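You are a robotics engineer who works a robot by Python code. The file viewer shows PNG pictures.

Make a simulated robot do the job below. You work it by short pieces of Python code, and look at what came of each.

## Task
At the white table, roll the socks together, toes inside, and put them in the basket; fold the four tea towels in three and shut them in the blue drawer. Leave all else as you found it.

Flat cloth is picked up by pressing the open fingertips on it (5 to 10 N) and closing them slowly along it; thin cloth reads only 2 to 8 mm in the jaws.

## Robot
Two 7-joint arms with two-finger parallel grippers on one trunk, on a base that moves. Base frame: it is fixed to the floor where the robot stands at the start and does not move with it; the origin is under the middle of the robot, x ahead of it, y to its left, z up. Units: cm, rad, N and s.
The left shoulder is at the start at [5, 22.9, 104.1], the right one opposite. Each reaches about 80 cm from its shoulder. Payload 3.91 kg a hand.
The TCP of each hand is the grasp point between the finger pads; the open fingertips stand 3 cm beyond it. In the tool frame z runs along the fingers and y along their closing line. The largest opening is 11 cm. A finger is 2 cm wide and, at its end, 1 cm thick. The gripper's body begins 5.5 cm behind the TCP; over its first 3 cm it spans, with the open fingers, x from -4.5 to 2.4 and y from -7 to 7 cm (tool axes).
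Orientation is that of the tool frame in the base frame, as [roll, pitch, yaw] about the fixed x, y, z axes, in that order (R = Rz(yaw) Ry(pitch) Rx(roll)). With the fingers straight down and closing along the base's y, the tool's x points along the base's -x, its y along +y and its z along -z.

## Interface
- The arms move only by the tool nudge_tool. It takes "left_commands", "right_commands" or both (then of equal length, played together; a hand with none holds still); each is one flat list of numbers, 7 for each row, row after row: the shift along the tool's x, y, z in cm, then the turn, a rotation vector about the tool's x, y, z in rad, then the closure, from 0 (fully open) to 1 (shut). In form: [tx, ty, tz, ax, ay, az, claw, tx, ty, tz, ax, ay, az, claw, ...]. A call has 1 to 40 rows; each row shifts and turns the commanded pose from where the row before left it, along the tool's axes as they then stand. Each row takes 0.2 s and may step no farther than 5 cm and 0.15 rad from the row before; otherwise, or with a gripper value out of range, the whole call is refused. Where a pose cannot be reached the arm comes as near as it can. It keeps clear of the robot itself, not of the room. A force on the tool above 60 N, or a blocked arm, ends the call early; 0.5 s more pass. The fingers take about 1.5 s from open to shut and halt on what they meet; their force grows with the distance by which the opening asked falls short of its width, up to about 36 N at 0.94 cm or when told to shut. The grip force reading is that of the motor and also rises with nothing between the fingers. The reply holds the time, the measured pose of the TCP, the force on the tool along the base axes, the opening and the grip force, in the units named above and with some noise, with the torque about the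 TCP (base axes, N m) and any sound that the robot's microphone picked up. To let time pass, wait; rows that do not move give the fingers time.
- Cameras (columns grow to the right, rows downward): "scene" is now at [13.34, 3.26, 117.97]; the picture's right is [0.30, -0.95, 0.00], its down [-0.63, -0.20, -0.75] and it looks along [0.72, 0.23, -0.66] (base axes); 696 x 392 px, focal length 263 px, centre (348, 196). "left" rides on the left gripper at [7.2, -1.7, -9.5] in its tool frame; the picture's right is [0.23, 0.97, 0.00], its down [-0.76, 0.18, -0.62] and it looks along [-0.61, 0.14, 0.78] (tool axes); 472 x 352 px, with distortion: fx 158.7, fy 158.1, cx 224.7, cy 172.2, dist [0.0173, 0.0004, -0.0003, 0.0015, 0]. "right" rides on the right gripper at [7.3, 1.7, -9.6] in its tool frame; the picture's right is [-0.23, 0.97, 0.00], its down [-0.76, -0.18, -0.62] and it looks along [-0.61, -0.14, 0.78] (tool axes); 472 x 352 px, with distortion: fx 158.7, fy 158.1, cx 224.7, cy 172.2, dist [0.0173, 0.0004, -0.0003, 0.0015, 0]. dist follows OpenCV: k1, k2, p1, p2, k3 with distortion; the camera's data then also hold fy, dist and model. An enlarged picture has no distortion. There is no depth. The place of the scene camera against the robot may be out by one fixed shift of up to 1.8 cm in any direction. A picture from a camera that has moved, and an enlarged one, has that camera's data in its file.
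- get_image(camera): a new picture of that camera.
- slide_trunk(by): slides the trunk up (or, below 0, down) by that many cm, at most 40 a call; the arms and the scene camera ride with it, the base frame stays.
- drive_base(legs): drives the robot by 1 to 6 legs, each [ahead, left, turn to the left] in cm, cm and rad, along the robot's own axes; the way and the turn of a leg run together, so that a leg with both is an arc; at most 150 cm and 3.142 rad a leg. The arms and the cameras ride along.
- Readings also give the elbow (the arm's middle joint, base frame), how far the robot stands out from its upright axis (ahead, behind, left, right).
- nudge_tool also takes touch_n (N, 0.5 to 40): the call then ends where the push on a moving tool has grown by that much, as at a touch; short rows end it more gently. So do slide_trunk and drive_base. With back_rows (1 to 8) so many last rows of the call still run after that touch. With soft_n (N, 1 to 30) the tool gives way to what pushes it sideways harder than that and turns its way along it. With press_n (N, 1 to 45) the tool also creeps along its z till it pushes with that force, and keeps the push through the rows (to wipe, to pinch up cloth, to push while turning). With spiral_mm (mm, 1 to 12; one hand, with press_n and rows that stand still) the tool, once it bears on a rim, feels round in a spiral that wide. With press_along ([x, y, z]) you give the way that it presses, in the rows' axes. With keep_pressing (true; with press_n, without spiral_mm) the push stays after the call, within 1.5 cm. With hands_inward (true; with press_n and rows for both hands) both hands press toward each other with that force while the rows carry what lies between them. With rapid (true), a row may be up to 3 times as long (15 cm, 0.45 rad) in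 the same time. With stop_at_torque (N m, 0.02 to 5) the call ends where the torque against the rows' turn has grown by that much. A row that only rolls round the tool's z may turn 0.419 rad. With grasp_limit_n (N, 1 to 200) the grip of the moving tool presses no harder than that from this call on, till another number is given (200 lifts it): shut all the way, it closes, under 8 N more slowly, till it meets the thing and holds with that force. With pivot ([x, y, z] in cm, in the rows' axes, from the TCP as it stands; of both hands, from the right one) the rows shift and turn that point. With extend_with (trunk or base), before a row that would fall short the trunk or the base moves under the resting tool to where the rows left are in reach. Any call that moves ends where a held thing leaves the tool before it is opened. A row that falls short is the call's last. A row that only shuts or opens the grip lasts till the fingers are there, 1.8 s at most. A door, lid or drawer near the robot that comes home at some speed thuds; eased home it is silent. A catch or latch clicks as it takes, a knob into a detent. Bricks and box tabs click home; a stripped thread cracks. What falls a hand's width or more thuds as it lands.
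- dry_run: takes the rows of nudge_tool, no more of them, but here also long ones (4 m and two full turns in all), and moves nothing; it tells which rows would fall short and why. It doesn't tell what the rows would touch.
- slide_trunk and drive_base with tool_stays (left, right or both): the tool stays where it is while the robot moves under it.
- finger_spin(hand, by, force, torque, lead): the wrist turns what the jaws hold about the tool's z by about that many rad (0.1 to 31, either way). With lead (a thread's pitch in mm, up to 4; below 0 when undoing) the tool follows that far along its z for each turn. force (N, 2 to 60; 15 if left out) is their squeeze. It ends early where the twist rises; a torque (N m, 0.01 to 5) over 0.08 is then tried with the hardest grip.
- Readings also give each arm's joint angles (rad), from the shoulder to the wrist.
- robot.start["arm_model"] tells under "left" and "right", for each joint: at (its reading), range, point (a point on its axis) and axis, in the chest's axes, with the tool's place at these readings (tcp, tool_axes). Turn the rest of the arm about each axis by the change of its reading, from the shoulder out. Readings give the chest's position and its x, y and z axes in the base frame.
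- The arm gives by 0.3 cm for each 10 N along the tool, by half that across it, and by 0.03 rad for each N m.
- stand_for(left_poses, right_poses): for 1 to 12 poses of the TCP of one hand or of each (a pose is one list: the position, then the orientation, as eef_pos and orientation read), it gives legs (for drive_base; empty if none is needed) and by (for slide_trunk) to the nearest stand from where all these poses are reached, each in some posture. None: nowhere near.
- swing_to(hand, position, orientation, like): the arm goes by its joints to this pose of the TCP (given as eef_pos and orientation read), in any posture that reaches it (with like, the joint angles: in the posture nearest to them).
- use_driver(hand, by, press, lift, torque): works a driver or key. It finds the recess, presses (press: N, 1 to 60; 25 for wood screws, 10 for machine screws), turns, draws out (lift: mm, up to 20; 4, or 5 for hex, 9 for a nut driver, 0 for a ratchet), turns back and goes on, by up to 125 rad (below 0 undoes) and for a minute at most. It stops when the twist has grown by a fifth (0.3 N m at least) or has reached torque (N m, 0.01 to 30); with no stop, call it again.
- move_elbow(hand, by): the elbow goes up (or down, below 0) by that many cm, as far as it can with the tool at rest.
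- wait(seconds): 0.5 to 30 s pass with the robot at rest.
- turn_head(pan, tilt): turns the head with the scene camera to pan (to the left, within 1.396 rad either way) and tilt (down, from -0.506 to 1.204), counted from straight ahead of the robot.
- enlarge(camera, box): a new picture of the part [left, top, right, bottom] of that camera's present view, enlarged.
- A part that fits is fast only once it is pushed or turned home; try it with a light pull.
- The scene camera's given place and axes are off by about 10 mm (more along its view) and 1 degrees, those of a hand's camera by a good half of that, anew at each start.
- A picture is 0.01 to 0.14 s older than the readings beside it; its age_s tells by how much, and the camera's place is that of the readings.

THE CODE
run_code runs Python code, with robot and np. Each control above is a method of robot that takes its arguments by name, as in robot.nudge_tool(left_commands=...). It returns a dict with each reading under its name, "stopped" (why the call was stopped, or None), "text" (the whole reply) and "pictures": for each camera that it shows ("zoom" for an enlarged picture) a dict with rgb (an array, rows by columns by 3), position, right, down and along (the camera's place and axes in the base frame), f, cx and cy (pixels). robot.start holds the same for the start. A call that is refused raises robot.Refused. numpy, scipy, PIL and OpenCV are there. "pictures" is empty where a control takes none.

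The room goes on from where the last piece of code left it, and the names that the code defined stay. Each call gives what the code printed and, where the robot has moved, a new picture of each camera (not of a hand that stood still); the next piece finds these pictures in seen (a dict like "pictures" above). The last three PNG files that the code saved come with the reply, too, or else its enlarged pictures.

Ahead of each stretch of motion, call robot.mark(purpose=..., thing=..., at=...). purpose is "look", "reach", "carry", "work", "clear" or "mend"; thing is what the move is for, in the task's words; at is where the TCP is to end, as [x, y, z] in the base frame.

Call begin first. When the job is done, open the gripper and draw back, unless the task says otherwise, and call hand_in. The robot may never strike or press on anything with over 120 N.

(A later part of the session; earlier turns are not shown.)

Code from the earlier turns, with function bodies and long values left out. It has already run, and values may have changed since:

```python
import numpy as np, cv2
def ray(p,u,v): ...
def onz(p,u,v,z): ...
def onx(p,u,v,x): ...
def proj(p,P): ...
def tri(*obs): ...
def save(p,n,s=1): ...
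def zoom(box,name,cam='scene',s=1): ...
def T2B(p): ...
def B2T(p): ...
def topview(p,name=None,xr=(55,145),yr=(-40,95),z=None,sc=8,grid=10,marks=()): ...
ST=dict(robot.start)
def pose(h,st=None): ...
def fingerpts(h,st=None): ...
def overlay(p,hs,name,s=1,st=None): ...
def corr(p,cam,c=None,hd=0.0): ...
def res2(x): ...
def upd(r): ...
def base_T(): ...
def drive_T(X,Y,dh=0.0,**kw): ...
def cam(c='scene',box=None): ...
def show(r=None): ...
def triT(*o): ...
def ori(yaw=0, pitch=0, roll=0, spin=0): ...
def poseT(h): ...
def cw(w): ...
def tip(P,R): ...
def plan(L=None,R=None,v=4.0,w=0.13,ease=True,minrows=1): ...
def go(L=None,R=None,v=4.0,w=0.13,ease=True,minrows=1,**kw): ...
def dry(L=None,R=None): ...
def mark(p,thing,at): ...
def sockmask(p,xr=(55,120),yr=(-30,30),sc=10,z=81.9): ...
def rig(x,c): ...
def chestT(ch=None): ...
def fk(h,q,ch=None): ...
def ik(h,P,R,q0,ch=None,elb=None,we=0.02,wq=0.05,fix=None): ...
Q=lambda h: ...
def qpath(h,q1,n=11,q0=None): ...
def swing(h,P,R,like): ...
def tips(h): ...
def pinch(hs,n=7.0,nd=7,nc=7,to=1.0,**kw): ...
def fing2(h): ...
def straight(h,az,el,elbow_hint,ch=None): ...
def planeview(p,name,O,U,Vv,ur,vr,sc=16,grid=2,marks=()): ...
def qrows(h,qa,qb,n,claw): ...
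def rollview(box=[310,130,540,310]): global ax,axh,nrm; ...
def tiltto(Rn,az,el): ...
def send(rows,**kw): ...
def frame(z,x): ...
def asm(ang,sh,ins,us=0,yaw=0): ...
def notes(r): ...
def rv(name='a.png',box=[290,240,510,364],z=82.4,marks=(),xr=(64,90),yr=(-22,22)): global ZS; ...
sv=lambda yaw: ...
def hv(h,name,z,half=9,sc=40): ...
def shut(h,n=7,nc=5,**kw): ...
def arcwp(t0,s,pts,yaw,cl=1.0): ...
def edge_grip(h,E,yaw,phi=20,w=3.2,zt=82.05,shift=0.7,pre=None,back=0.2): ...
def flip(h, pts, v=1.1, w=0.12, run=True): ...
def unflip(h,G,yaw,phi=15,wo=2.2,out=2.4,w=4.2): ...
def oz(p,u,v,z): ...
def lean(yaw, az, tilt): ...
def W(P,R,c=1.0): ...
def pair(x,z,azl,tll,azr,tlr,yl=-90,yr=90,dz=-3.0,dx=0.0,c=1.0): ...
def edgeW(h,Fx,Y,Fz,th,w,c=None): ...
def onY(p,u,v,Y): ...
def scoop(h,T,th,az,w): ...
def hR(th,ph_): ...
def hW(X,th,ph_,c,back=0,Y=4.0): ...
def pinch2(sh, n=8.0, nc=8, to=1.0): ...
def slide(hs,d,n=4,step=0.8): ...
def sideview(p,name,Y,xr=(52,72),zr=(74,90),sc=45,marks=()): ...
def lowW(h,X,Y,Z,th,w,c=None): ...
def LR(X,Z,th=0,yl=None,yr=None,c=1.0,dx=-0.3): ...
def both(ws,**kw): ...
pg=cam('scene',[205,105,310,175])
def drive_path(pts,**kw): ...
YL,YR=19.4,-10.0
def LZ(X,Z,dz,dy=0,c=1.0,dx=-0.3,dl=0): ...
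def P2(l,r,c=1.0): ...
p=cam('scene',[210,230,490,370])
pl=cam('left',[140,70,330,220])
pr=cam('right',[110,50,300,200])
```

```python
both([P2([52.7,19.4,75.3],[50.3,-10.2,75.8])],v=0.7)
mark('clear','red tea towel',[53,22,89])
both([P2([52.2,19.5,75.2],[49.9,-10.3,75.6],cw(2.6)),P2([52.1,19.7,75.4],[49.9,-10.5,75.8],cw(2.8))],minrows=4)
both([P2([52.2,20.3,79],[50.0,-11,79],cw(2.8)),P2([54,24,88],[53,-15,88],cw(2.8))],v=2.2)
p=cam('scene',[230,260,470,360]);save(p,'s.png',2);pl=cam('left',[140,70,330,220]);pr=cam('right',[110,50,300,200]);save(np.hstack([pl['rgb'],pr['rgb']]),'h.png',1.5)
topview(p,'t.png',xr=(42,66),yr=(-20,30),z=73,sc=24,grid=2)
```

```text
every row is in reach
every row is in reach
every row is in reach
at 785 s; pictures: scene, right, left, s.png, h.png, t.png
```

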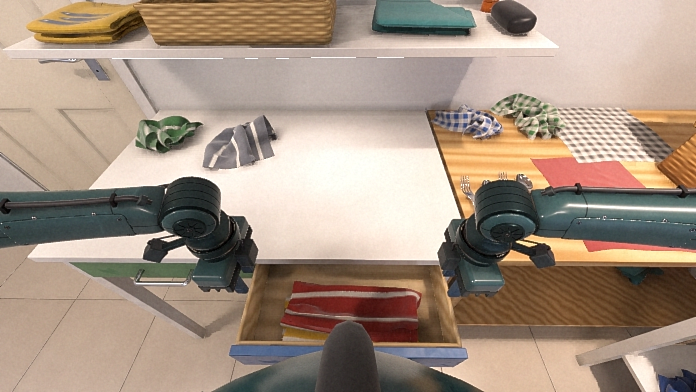

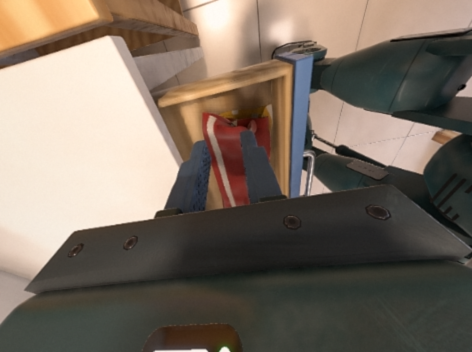

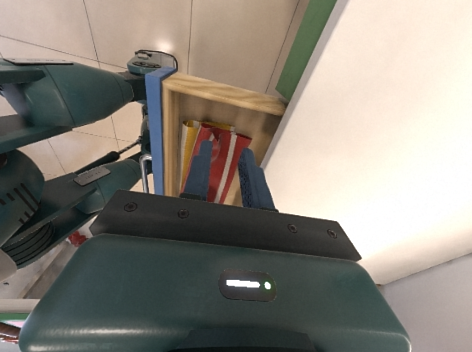

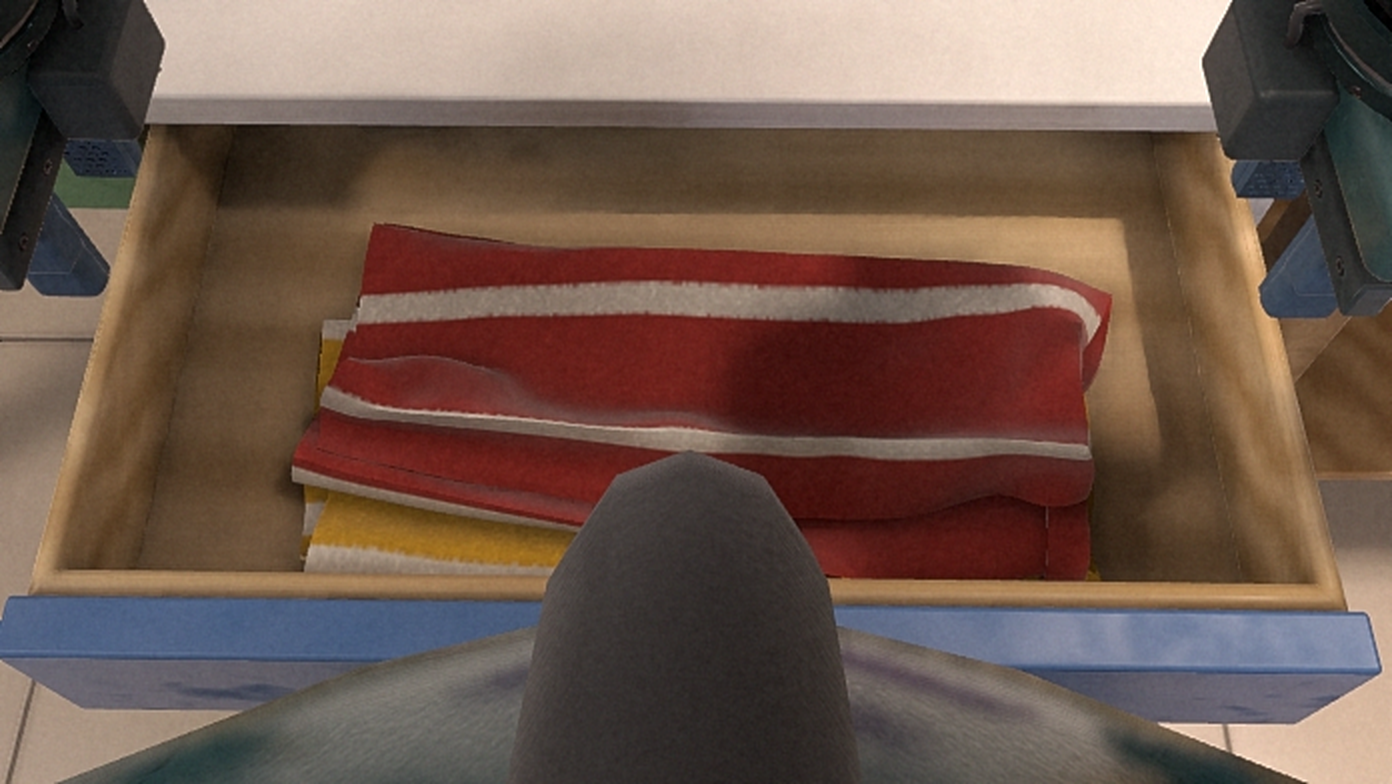

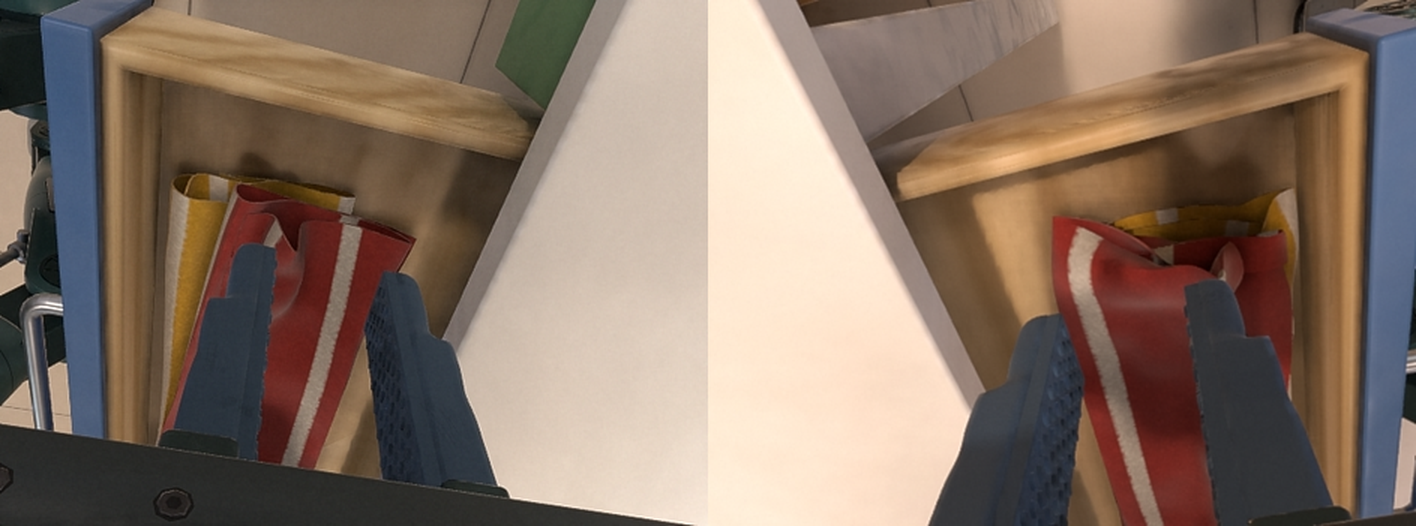

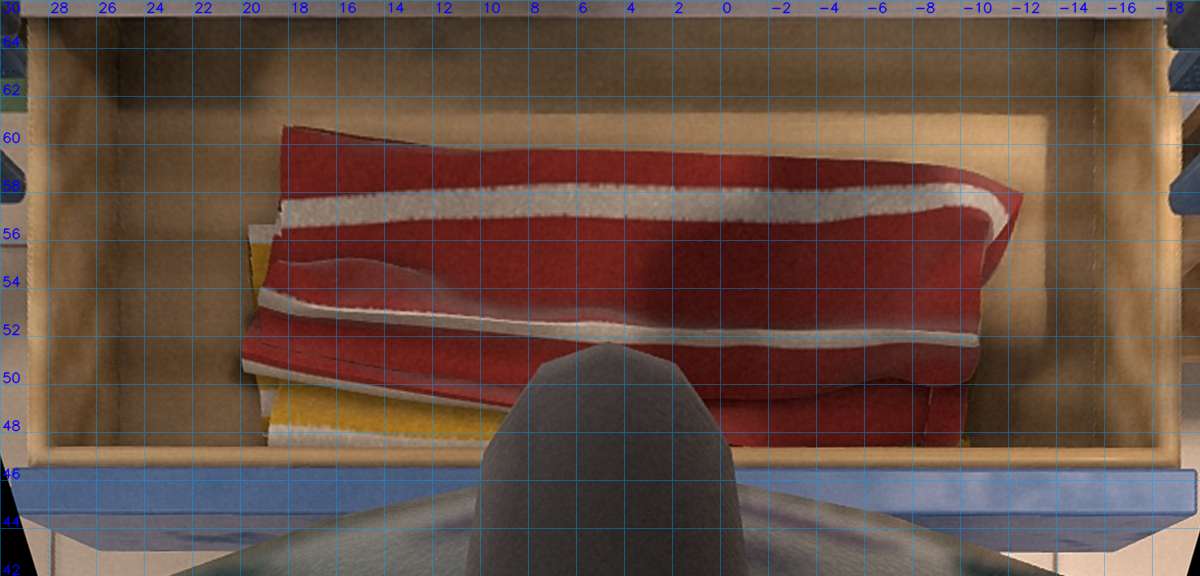

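```python
pl=cam('left',[180,112,260,172]);pr=cam('right',[198,98,278,158]);save(pl,'l.png',2);save(pr,'r.png',2)
psl=cam('scene',[272,280,322,335]);psr=cam('scene',[385,285,435,340]);save(np.hstack([psl['rgb'],psr['rgb']]),'s.png',1)
```

```text
at 785 s; pictures: l.png, r.png, s.png
```

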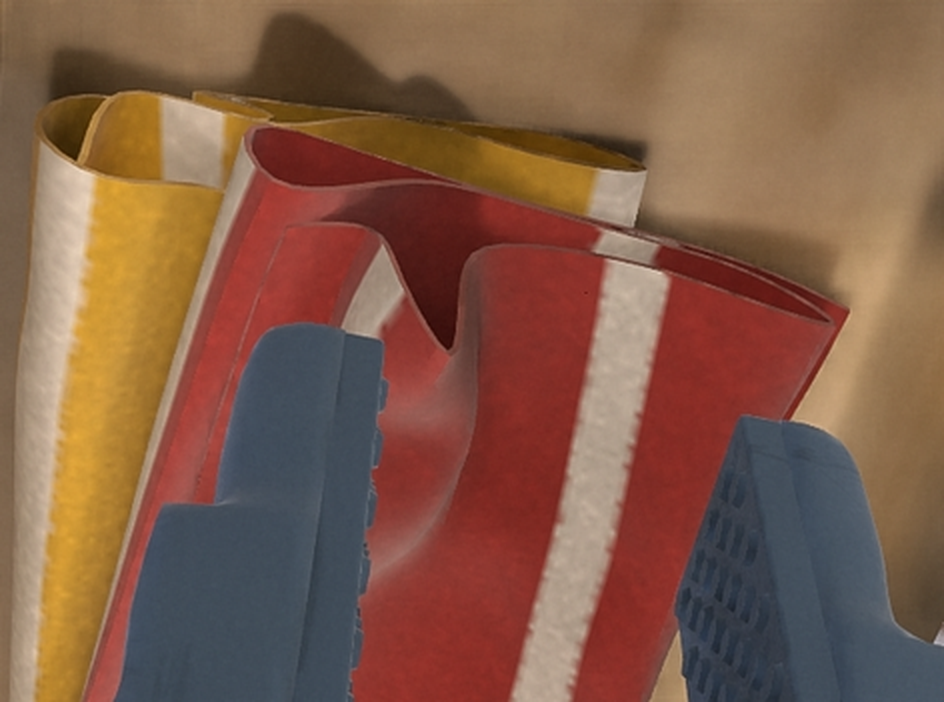

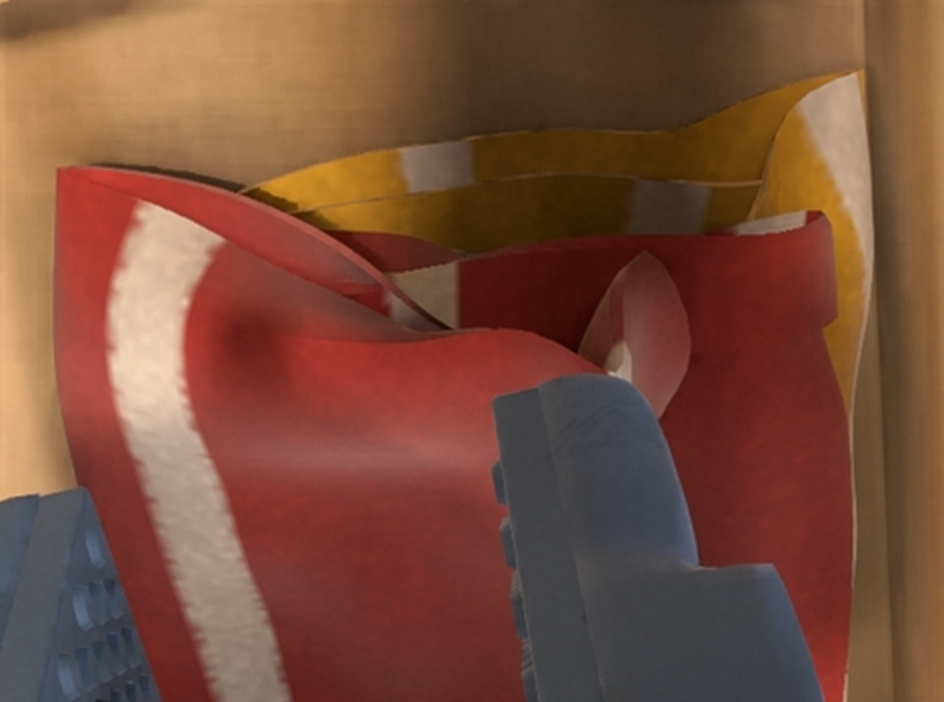

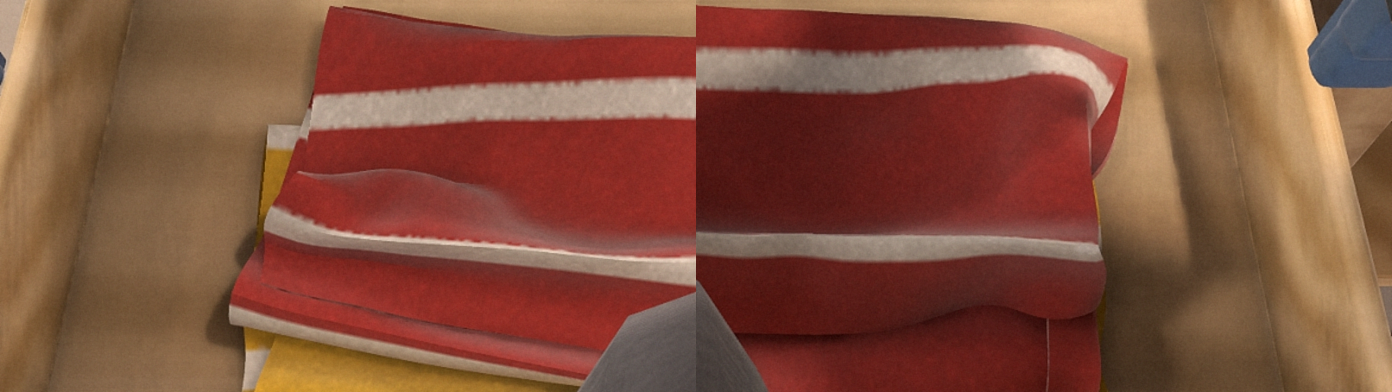

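```python
for n,s,l in [('hem corner',(262,288),(285,227)),('apex',(299,172),(449,349)),('fold1',(231,312),(248,135)),('fold2',(331,8),(832,322)),('stripe5',(268,220),(392,268)),('stripe4',(311,113),(636,266))]:
    print(n,triT((psl,*s),(pl,l[0]/2,l[1]/2)))
print('R ear',triT((psr,1103-696,290),(pr,645/2,253/2)),'R fold2',triT((psr,1127-696,59),(pr,58/2,168/2)))
```

```text
hem corner (array([51.36, 18.89, 73.44]), array([0.05, 0.05]))
apex (array([54.33, 18.  , 74.79]), array([0.16, 0.16]))
fold1 (array([50.68, 19.94, 72.84]), array([0.2, 0.2]))
fold2 (array([61.07, 18.42, 71.73]), array([0.15, 0.15]))
stripe5 (array([53.15, 18.89, 74.13]), array([0.08, 0.08]))
stripe4 (array([57.43, 18.62, 71.58]), array([0.14, 0.14]))
R ear (array([ 49.83, -10.81,  73.83]), array([0.72, 0.72])) R fold2 (array([ 58.08, -13.27,  71.16]), array([0.53, 0.53]))
at 785 s; pictures: none, as the robot has not moved
```

```python
RLt=lean(-90,0,3);RRt=lean(90,0,0)
def PW(l,wl,r,wr): return W(l,RLt,cw(wl)),W(r,RRt,cw(wr))
mark('work','red tea towel',[52.5,17,75.6])
both([PW([54.0,18,81],3.4,[51.4,-6,81],2.6),PW([54.1,17,76],3.4,[51.3,-5,76],2.6)],v=2.5)
both([PW([54.1,17,72.5],3.4,[51.3,-5,72.6],2.6)],v=0.8,touch_n=3)
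print(tips('left'),tips('right'),B2T(ST['left_ft_force']),B2T(ST['right_ft_force']))
zl,zr=tips('left')[2],tips('right')[2]
both([PW([52.4,17,zl],6.8,[50.35,-5,zr],4.5)],minrows=7,ease=False)
print(B2T(ST['left_ft_force']),B2T(ST['right_ft_force']))
mark('clear','red tea towel',[54,24,91])
both([PW([52.5,17.2,77],6.8,[50.5,-5.2,77],4.5),PW([54,24,88],4.4,[53,-15,88],4.4)],v=2.5)
p=cam('scene',[230,260,470,360]);save(p,'s.png',2);pl=cam('left',[170,100,290,190]);pr=cam('right',[180,85,300,175]);save(np.hstack([pl['rgb'],pr['rgb']]),'h.png',1.5)
topview(p,'t.png',xr=(42,66),yr=(-20,30),z=73,sc=24,grid=2)
```

```text
every row is in reach
every row is in reach
[54.11 16.94 72.55] [51.31 -4.97 72.53] [-0.07 -0.29 -0.2 ] [0.17 0.27 0.5 ]
every row is in reach
[-0.14 -0.17 -0.2 ] [0.31 0.44 0.4 ]
every row is in reach
at 794 s; pictures: scene, right, left, s.png, h.png, t.png
```

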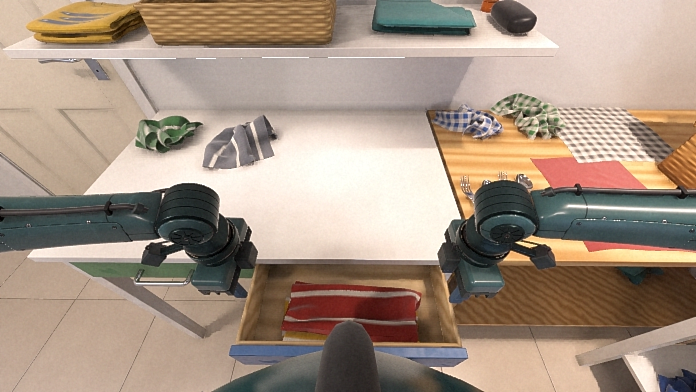

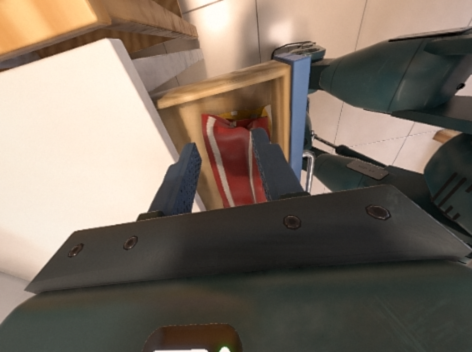

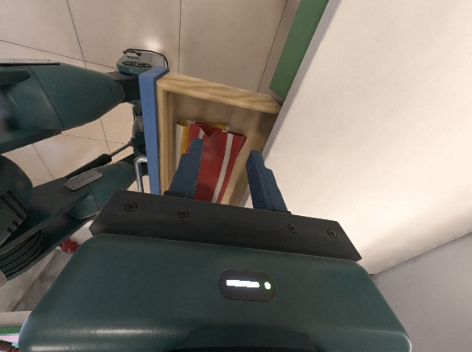

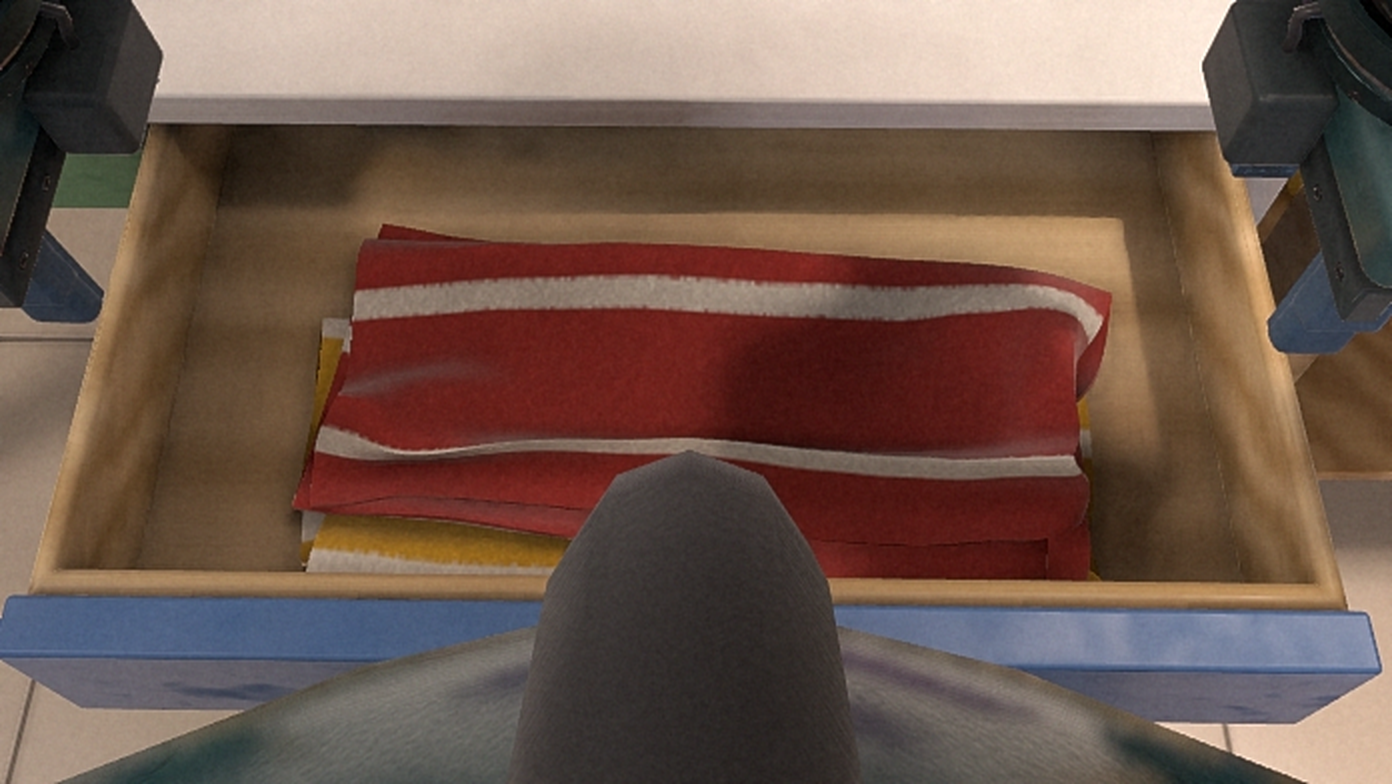

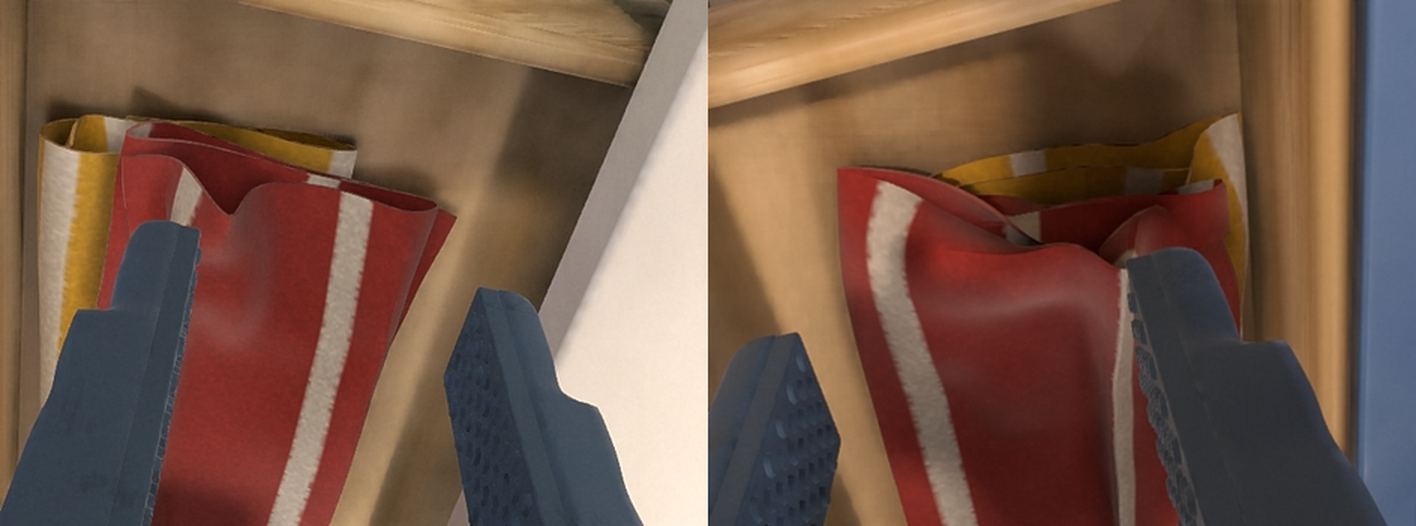

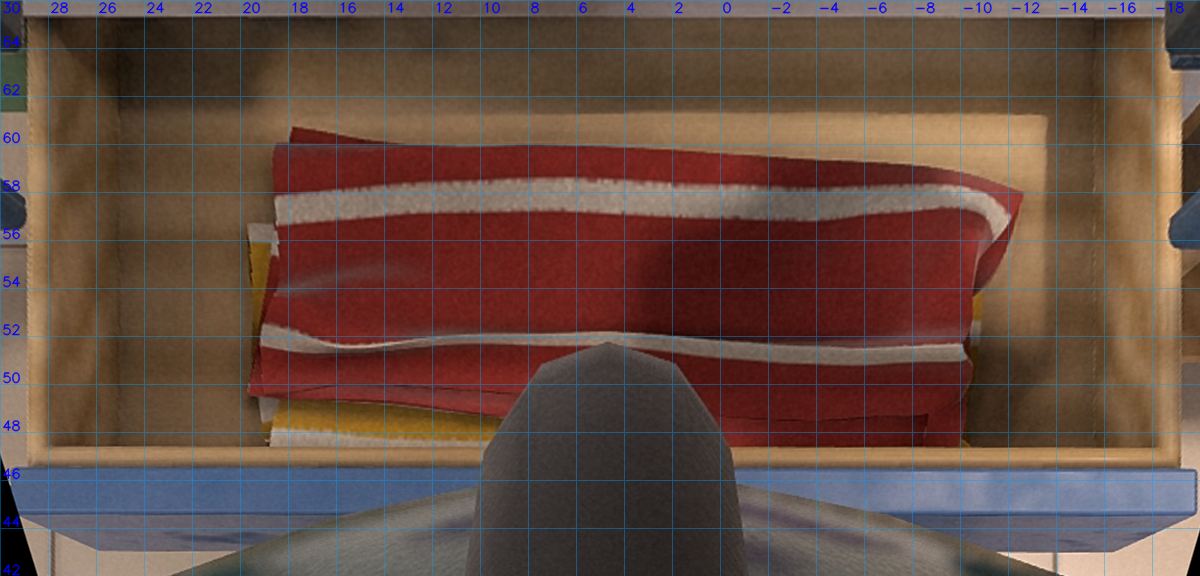

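```python
mark('reach','grey tea towel',[75,27,100])
Lw=[W([57,30,96],ori(-70),cw(4.4))];Rw=[W([58,-17,96],ori(45),cw(4.4))]
r=dry(L=Lw,R=Rw)
if 'every row' in r['text']: go(L=Lw,R=Rw,v=4)
drive_path([(20.5,50),(37,52.5)])
p=cam('scene');save(p,'s.png',2)
pg1=cam('scene',[355,140,475,215]);save(pg1,'g.png',2);save(cam('right'),'r.png',2)
```

```text
every row is in reach
drive None (array([37.  , 52.59]), 0.008369551237153827)
at 802 s; pictures: scene, right, left, s.png, g.png, r.png
```

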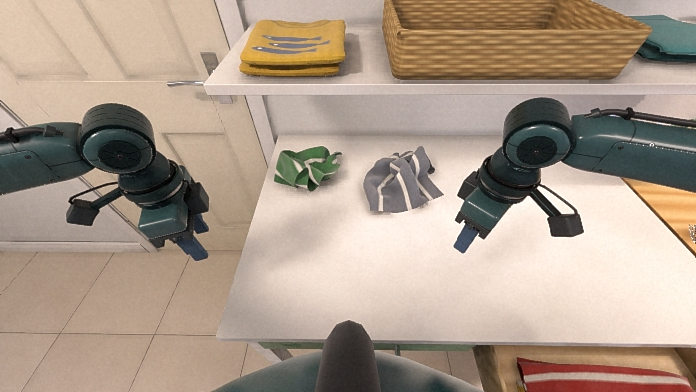

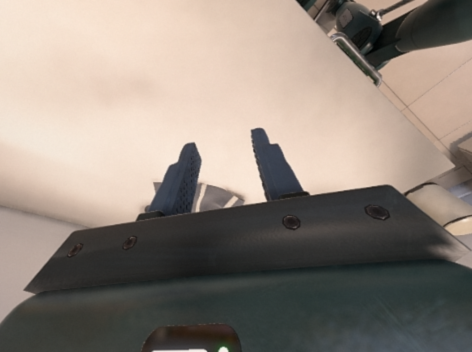

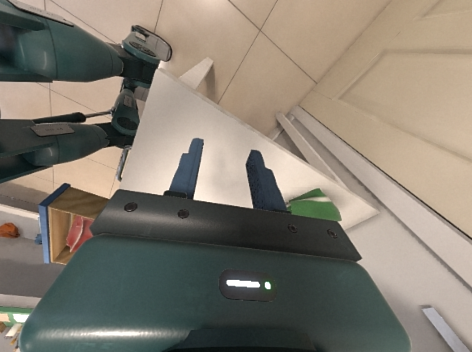

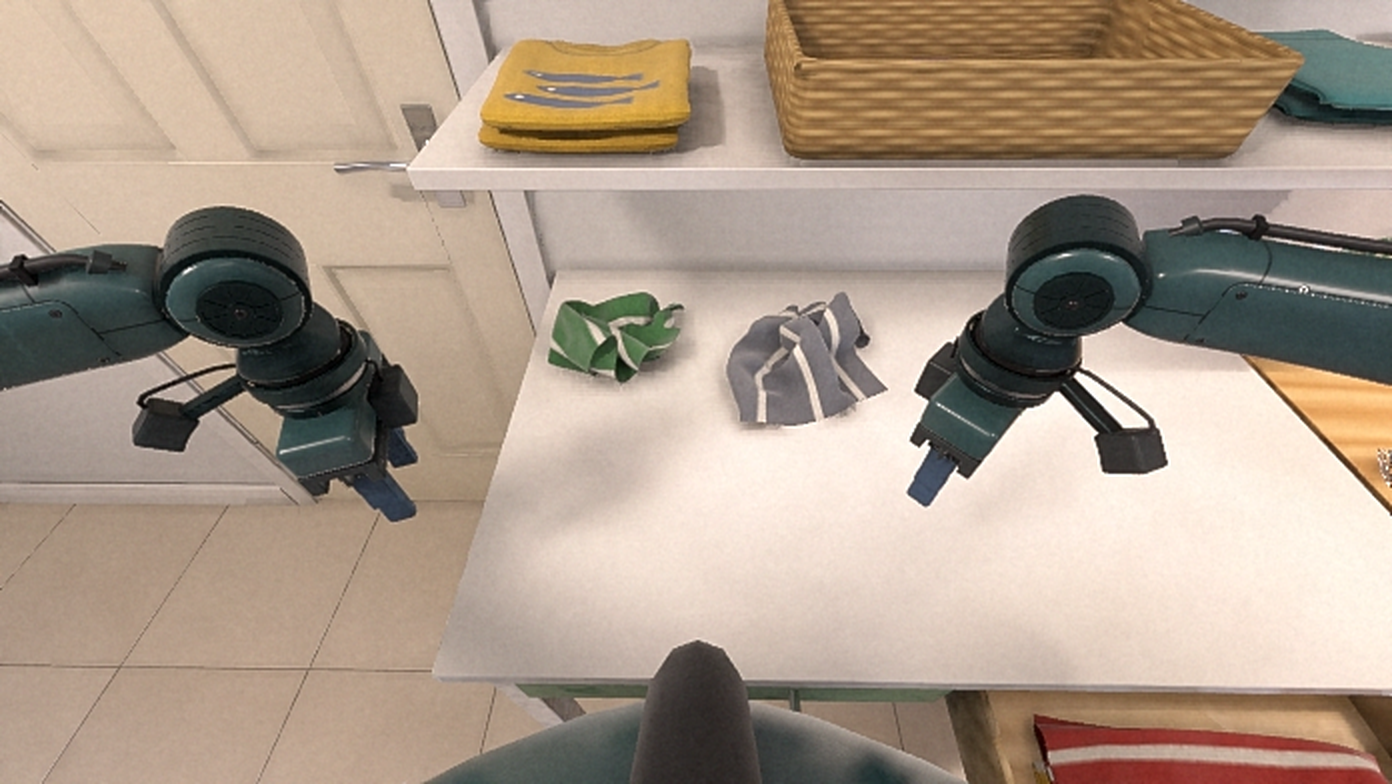

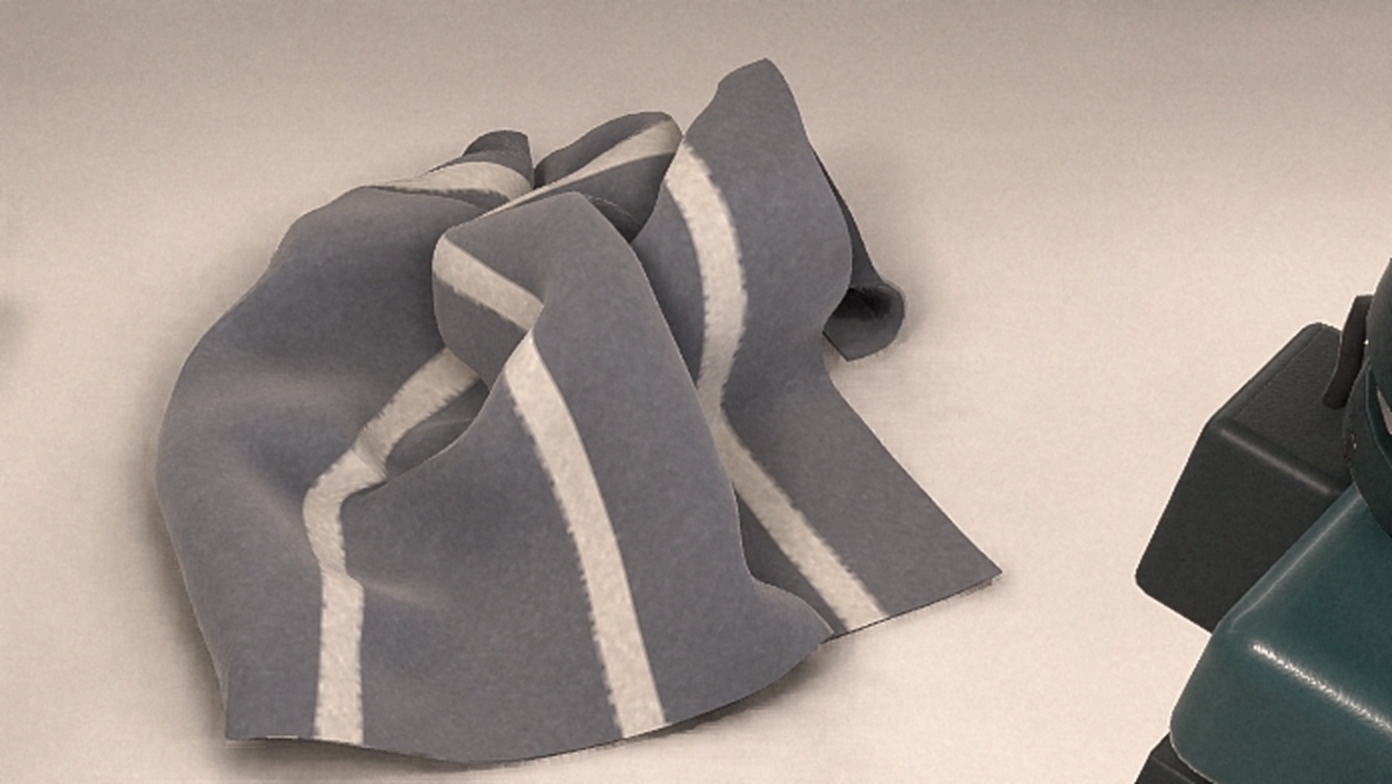

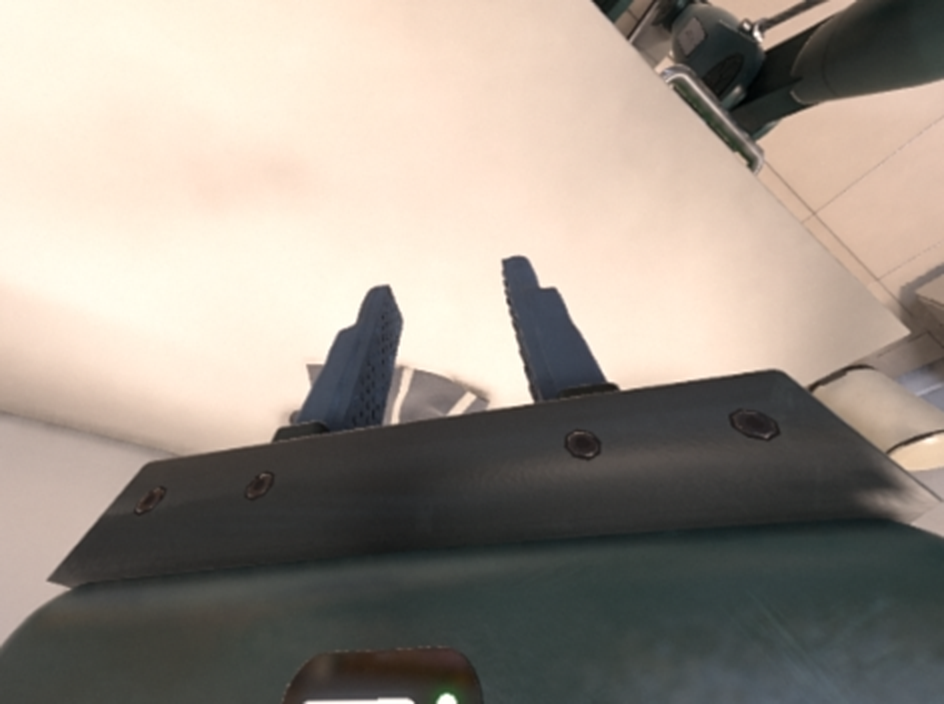

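```python
topview(pg1,'t.png',xr=(88,116),yr=(22,52),z=81.95,sc=32,grid=2)
print('A',triT((pg,1065/2,560/2),(pg1,1001/2,572/2)),'B',triT((pg,1035/2,387/2),(pg1,848/2,360/2)),'peak',triT((pg,947/2,108/2),(pg1,767/2,59/2)),'ovl',triT((pg,892/2,583/2),(pg1,831/2,636/2)))
```

```text
A (array([97.39, 28.26, 82.19]), array([0.04, 0.04])) B (array([105.7 ,  30.5 ,  81.84]), array([0.03, 0.03])) peak (array([111.46,  32.97,  87.73]), array([0.04, 0.04])) ovl (array([95.63, 32.86, 82.3 ]), array([0.39, 0.39]))
at 802 s; pictures: t.png
```

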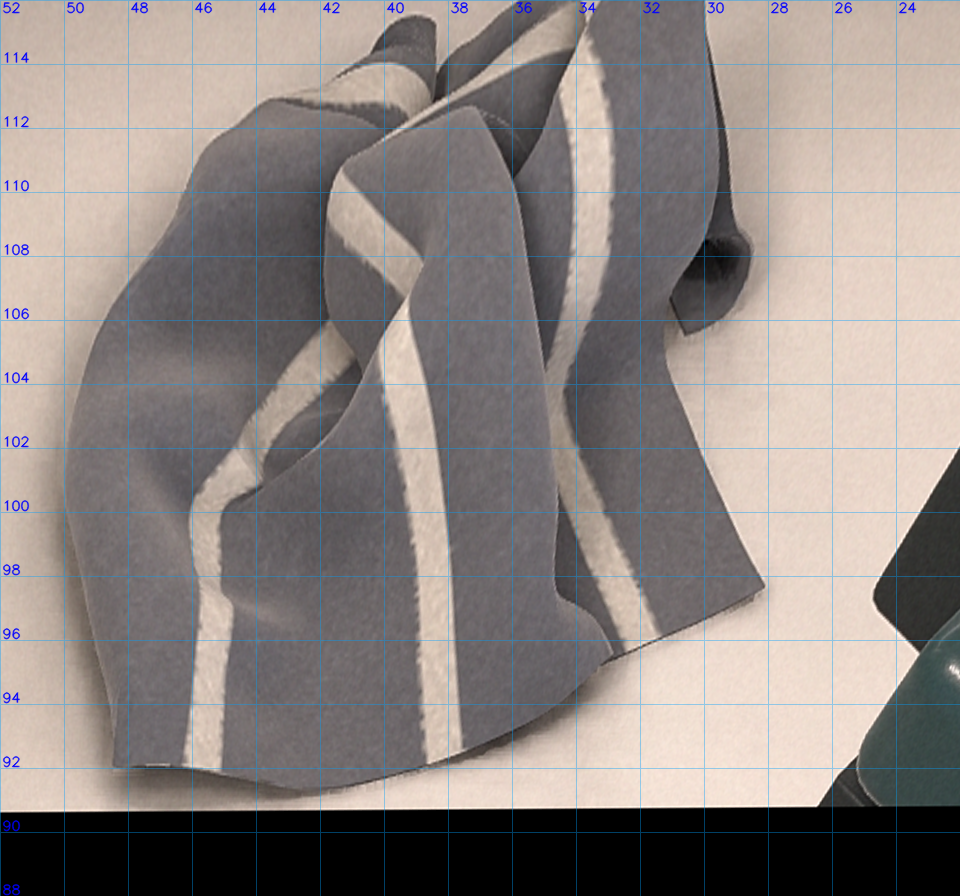

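```python
mark('reach','grey tea towel',[96.7,30,85.2])
upd(robot.slide_trunk(by=-5))
RA=ori(24)
Rw=[W([84,28,88],lean(35,0,12),cw(3.5)),W([93,29.5,86.2],lean(24,24,10),cw(3.5)),W([96.7,29.95,84.3],RA,cw(3.5))]
r=dry(R=Rw)
if 'every row' in r['text']: go(R=Rw,v=3.0)
show()
hv('right','r.png',82.0,half=7,sc=45);save(cam('right'),'r2.png',2)
```

```text
every row is in reach
left T [73.3  79.13 93.98] z [-0.  0. -1.] x [-0.34  0.94  0.  ] w 4.54 g 0.0 F [-0.12 -0.07 -0.2 ] 
   q [ 1.5   1.15 -1.62  2.16  1.49 -1.5  -0.21] elb [ 55.67 103.34 115.4 ]
right T [96.69 30.02 87.19] z [-0.01  0.   -1.  ] x [-0.91 -0.41  0.  ] w 3.55 g 0.0 F [0.72 0.45 0.3 ] 
   q [ 1.38  0.48 -1.55  0.95  1.47 -1.42  0.07] elb [ 69.78  17.8  111.02]
t 805.6 base (array([37.05, 52.6 ]), 0.008369551237153827) chest 116.45
at 806 s; pictures: scene, right, left, r.png, r2.png
```

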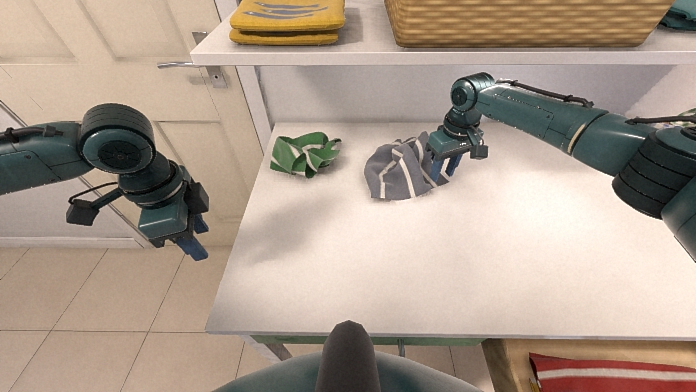

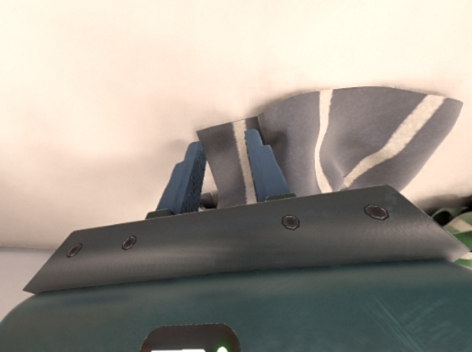

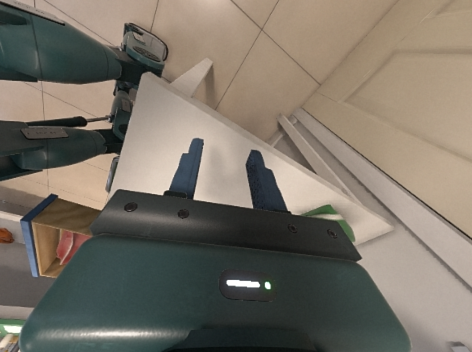

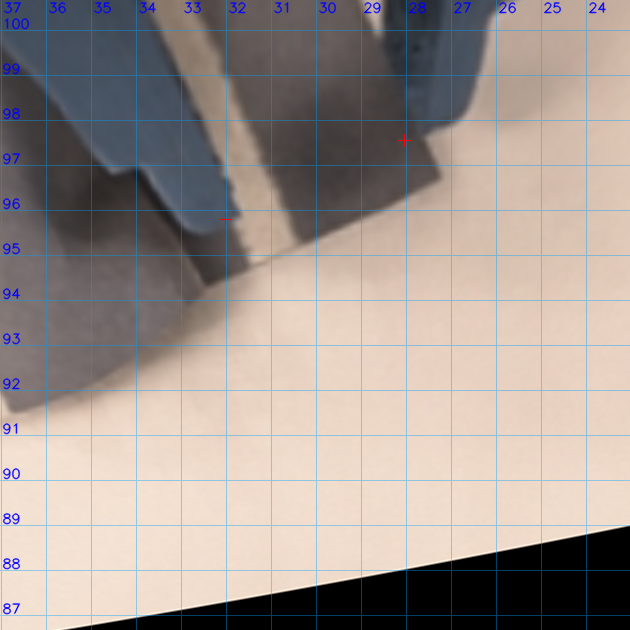

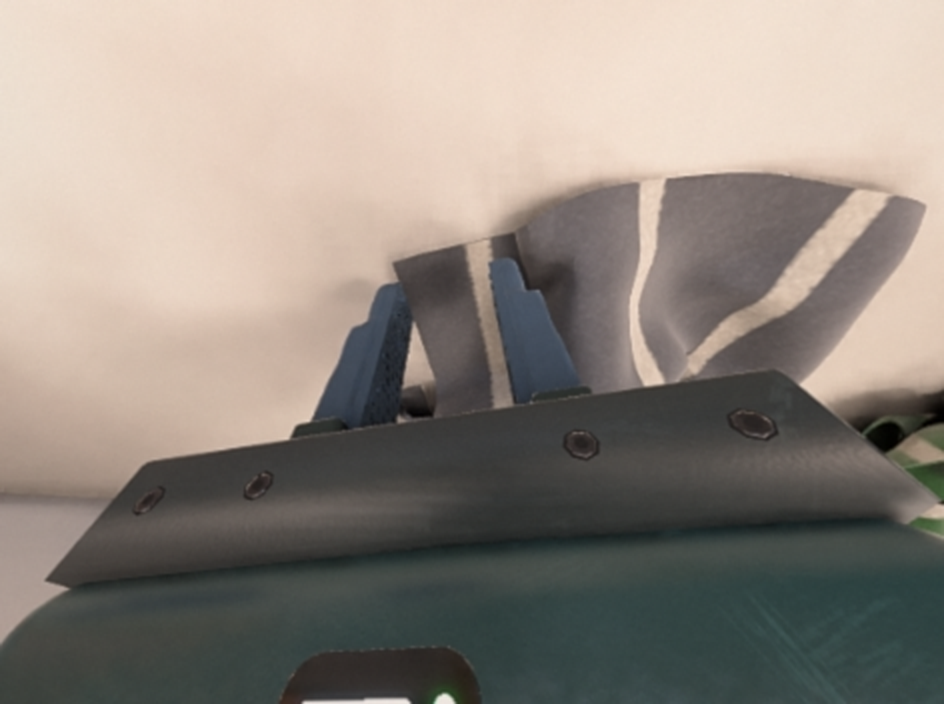

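```python
go(R=[W([96.55,29.8,82.8],RA,cw(3.5))],v=1.2)
pinch(['right'],n=8,nd=5,nc=0)
r=pinch2({'right':[-0.15,0.35,0]},n=8,nc=8)
save(cam('right',[150,70,330,205]),'a.png',1.5)
if ST['right_width']>0.1:
    mark('work','grey tea towel',[80,22,89])
    Rw=[W([95,29,85],RA),W([80,22,86.5],ori(24))]
    r=dry(R=Rw)
    if 'every row' in r['text']: go(R=Rw,v=2.5)
print(ST['right_width'])
p=cam('scene',[350,120,530,250]);save(p,'s.png',2);save(cam('right'),'r.png',2)
```

```text
down right [96.68 29.84 82.13] [-1.38 -0.19  8.1 ]
shut right [96.52 30.13 82.14] [ 0.01 -0.82  7.8 ] 0.98 30.6
every row is in reach
0.96
at 814 s; pictures: scene, right, a.png, s.png, r.png
```

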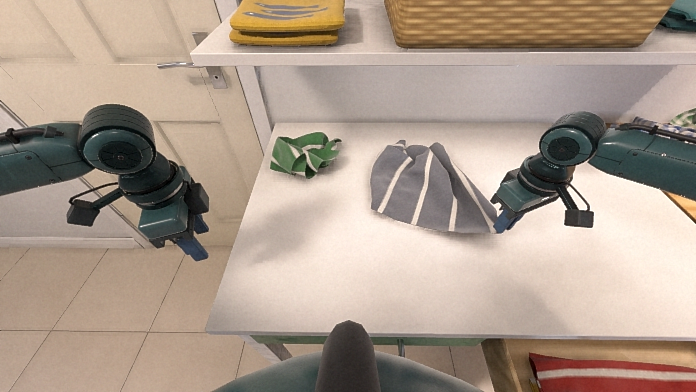

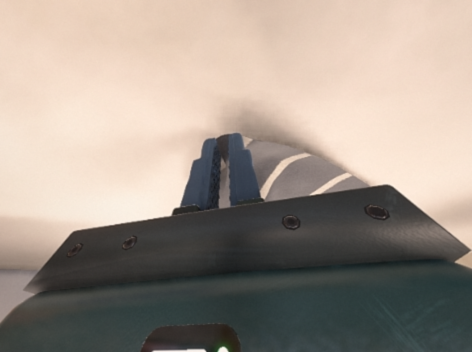

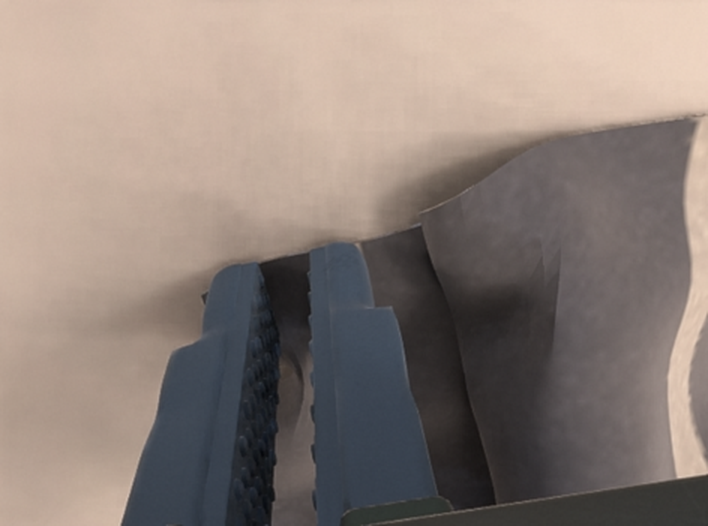

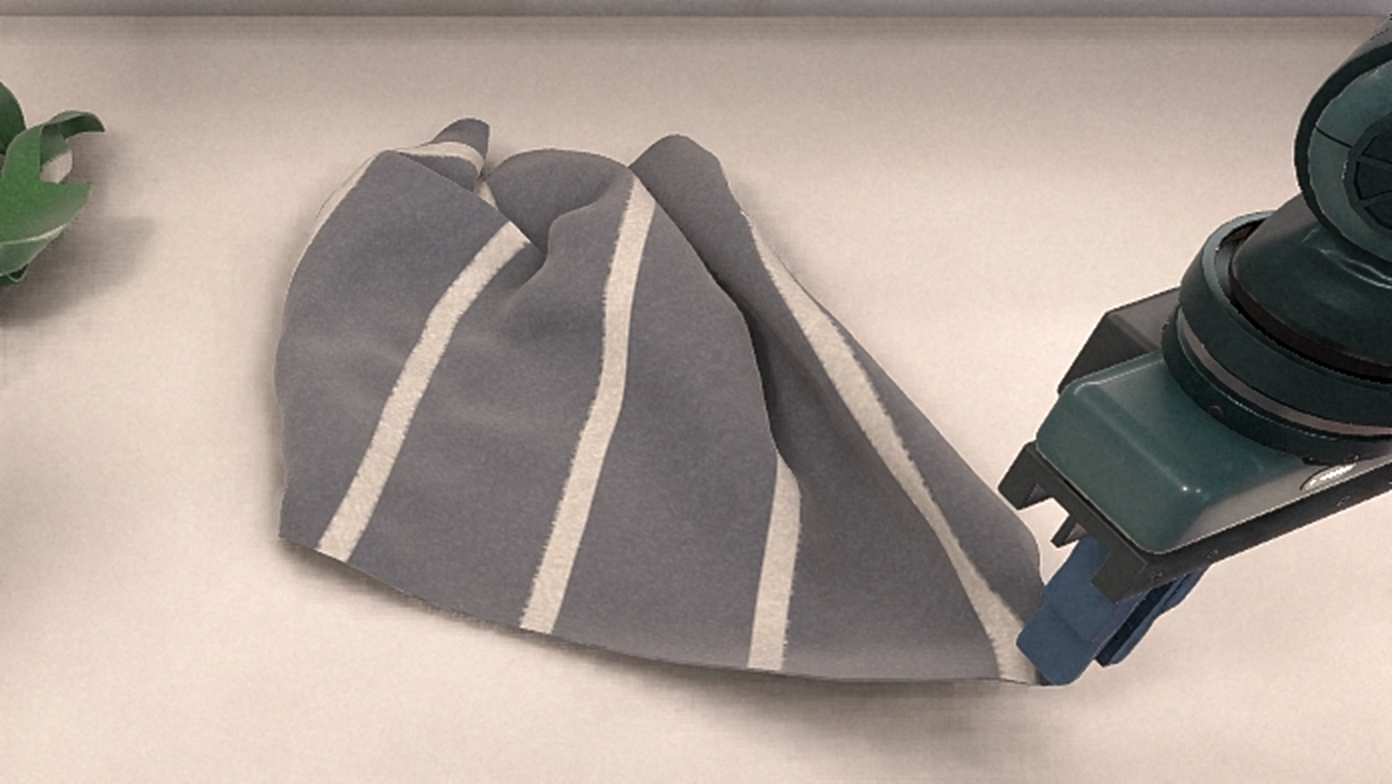

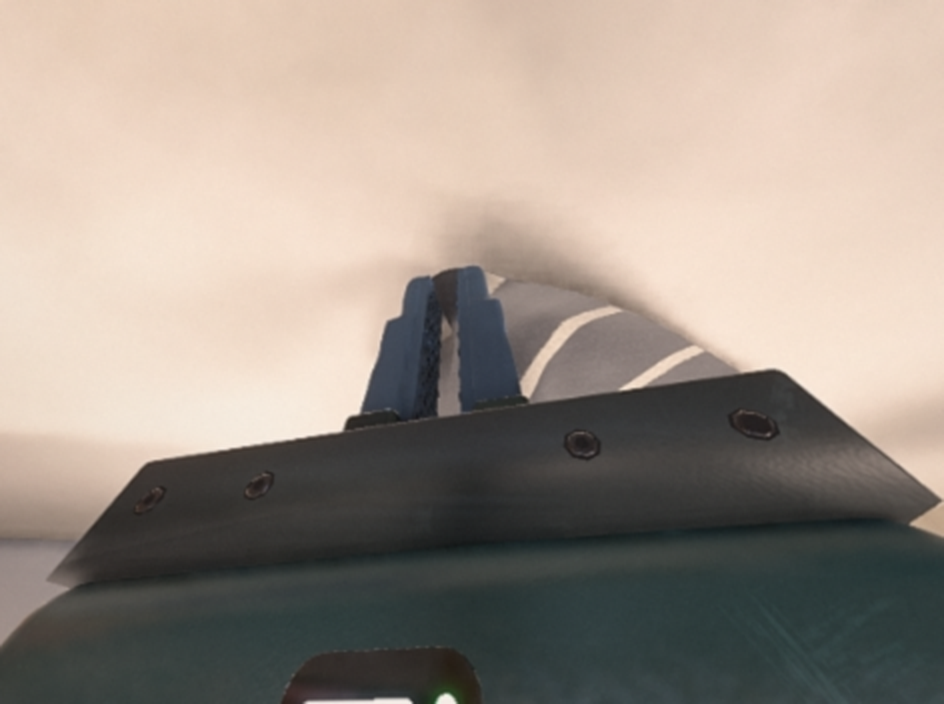

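```python
topview(p,'t.png',xr=(76,112),yr=(18,54),z=82.0,sc=26,grid=2)
for uv in [(280,540),(333,555),(540,630),(767,668)]: print(oz(p,uv[0]/2,uv[1]/2,82.0),oz(p,uv[0]/2,uv[1]/2,83.0))
```

```text
[88.5 48.7 82. ] [87.7 48.8 83. ]
[87.8 46.6 82. ] [87.  46.8 83. ]
[84.3 39.2 82. ] [83.6 39.5 83. ]
[82.7 31.2 82. ] [82.  31.7 83. ]
at 814 s; pictures: t.png
```

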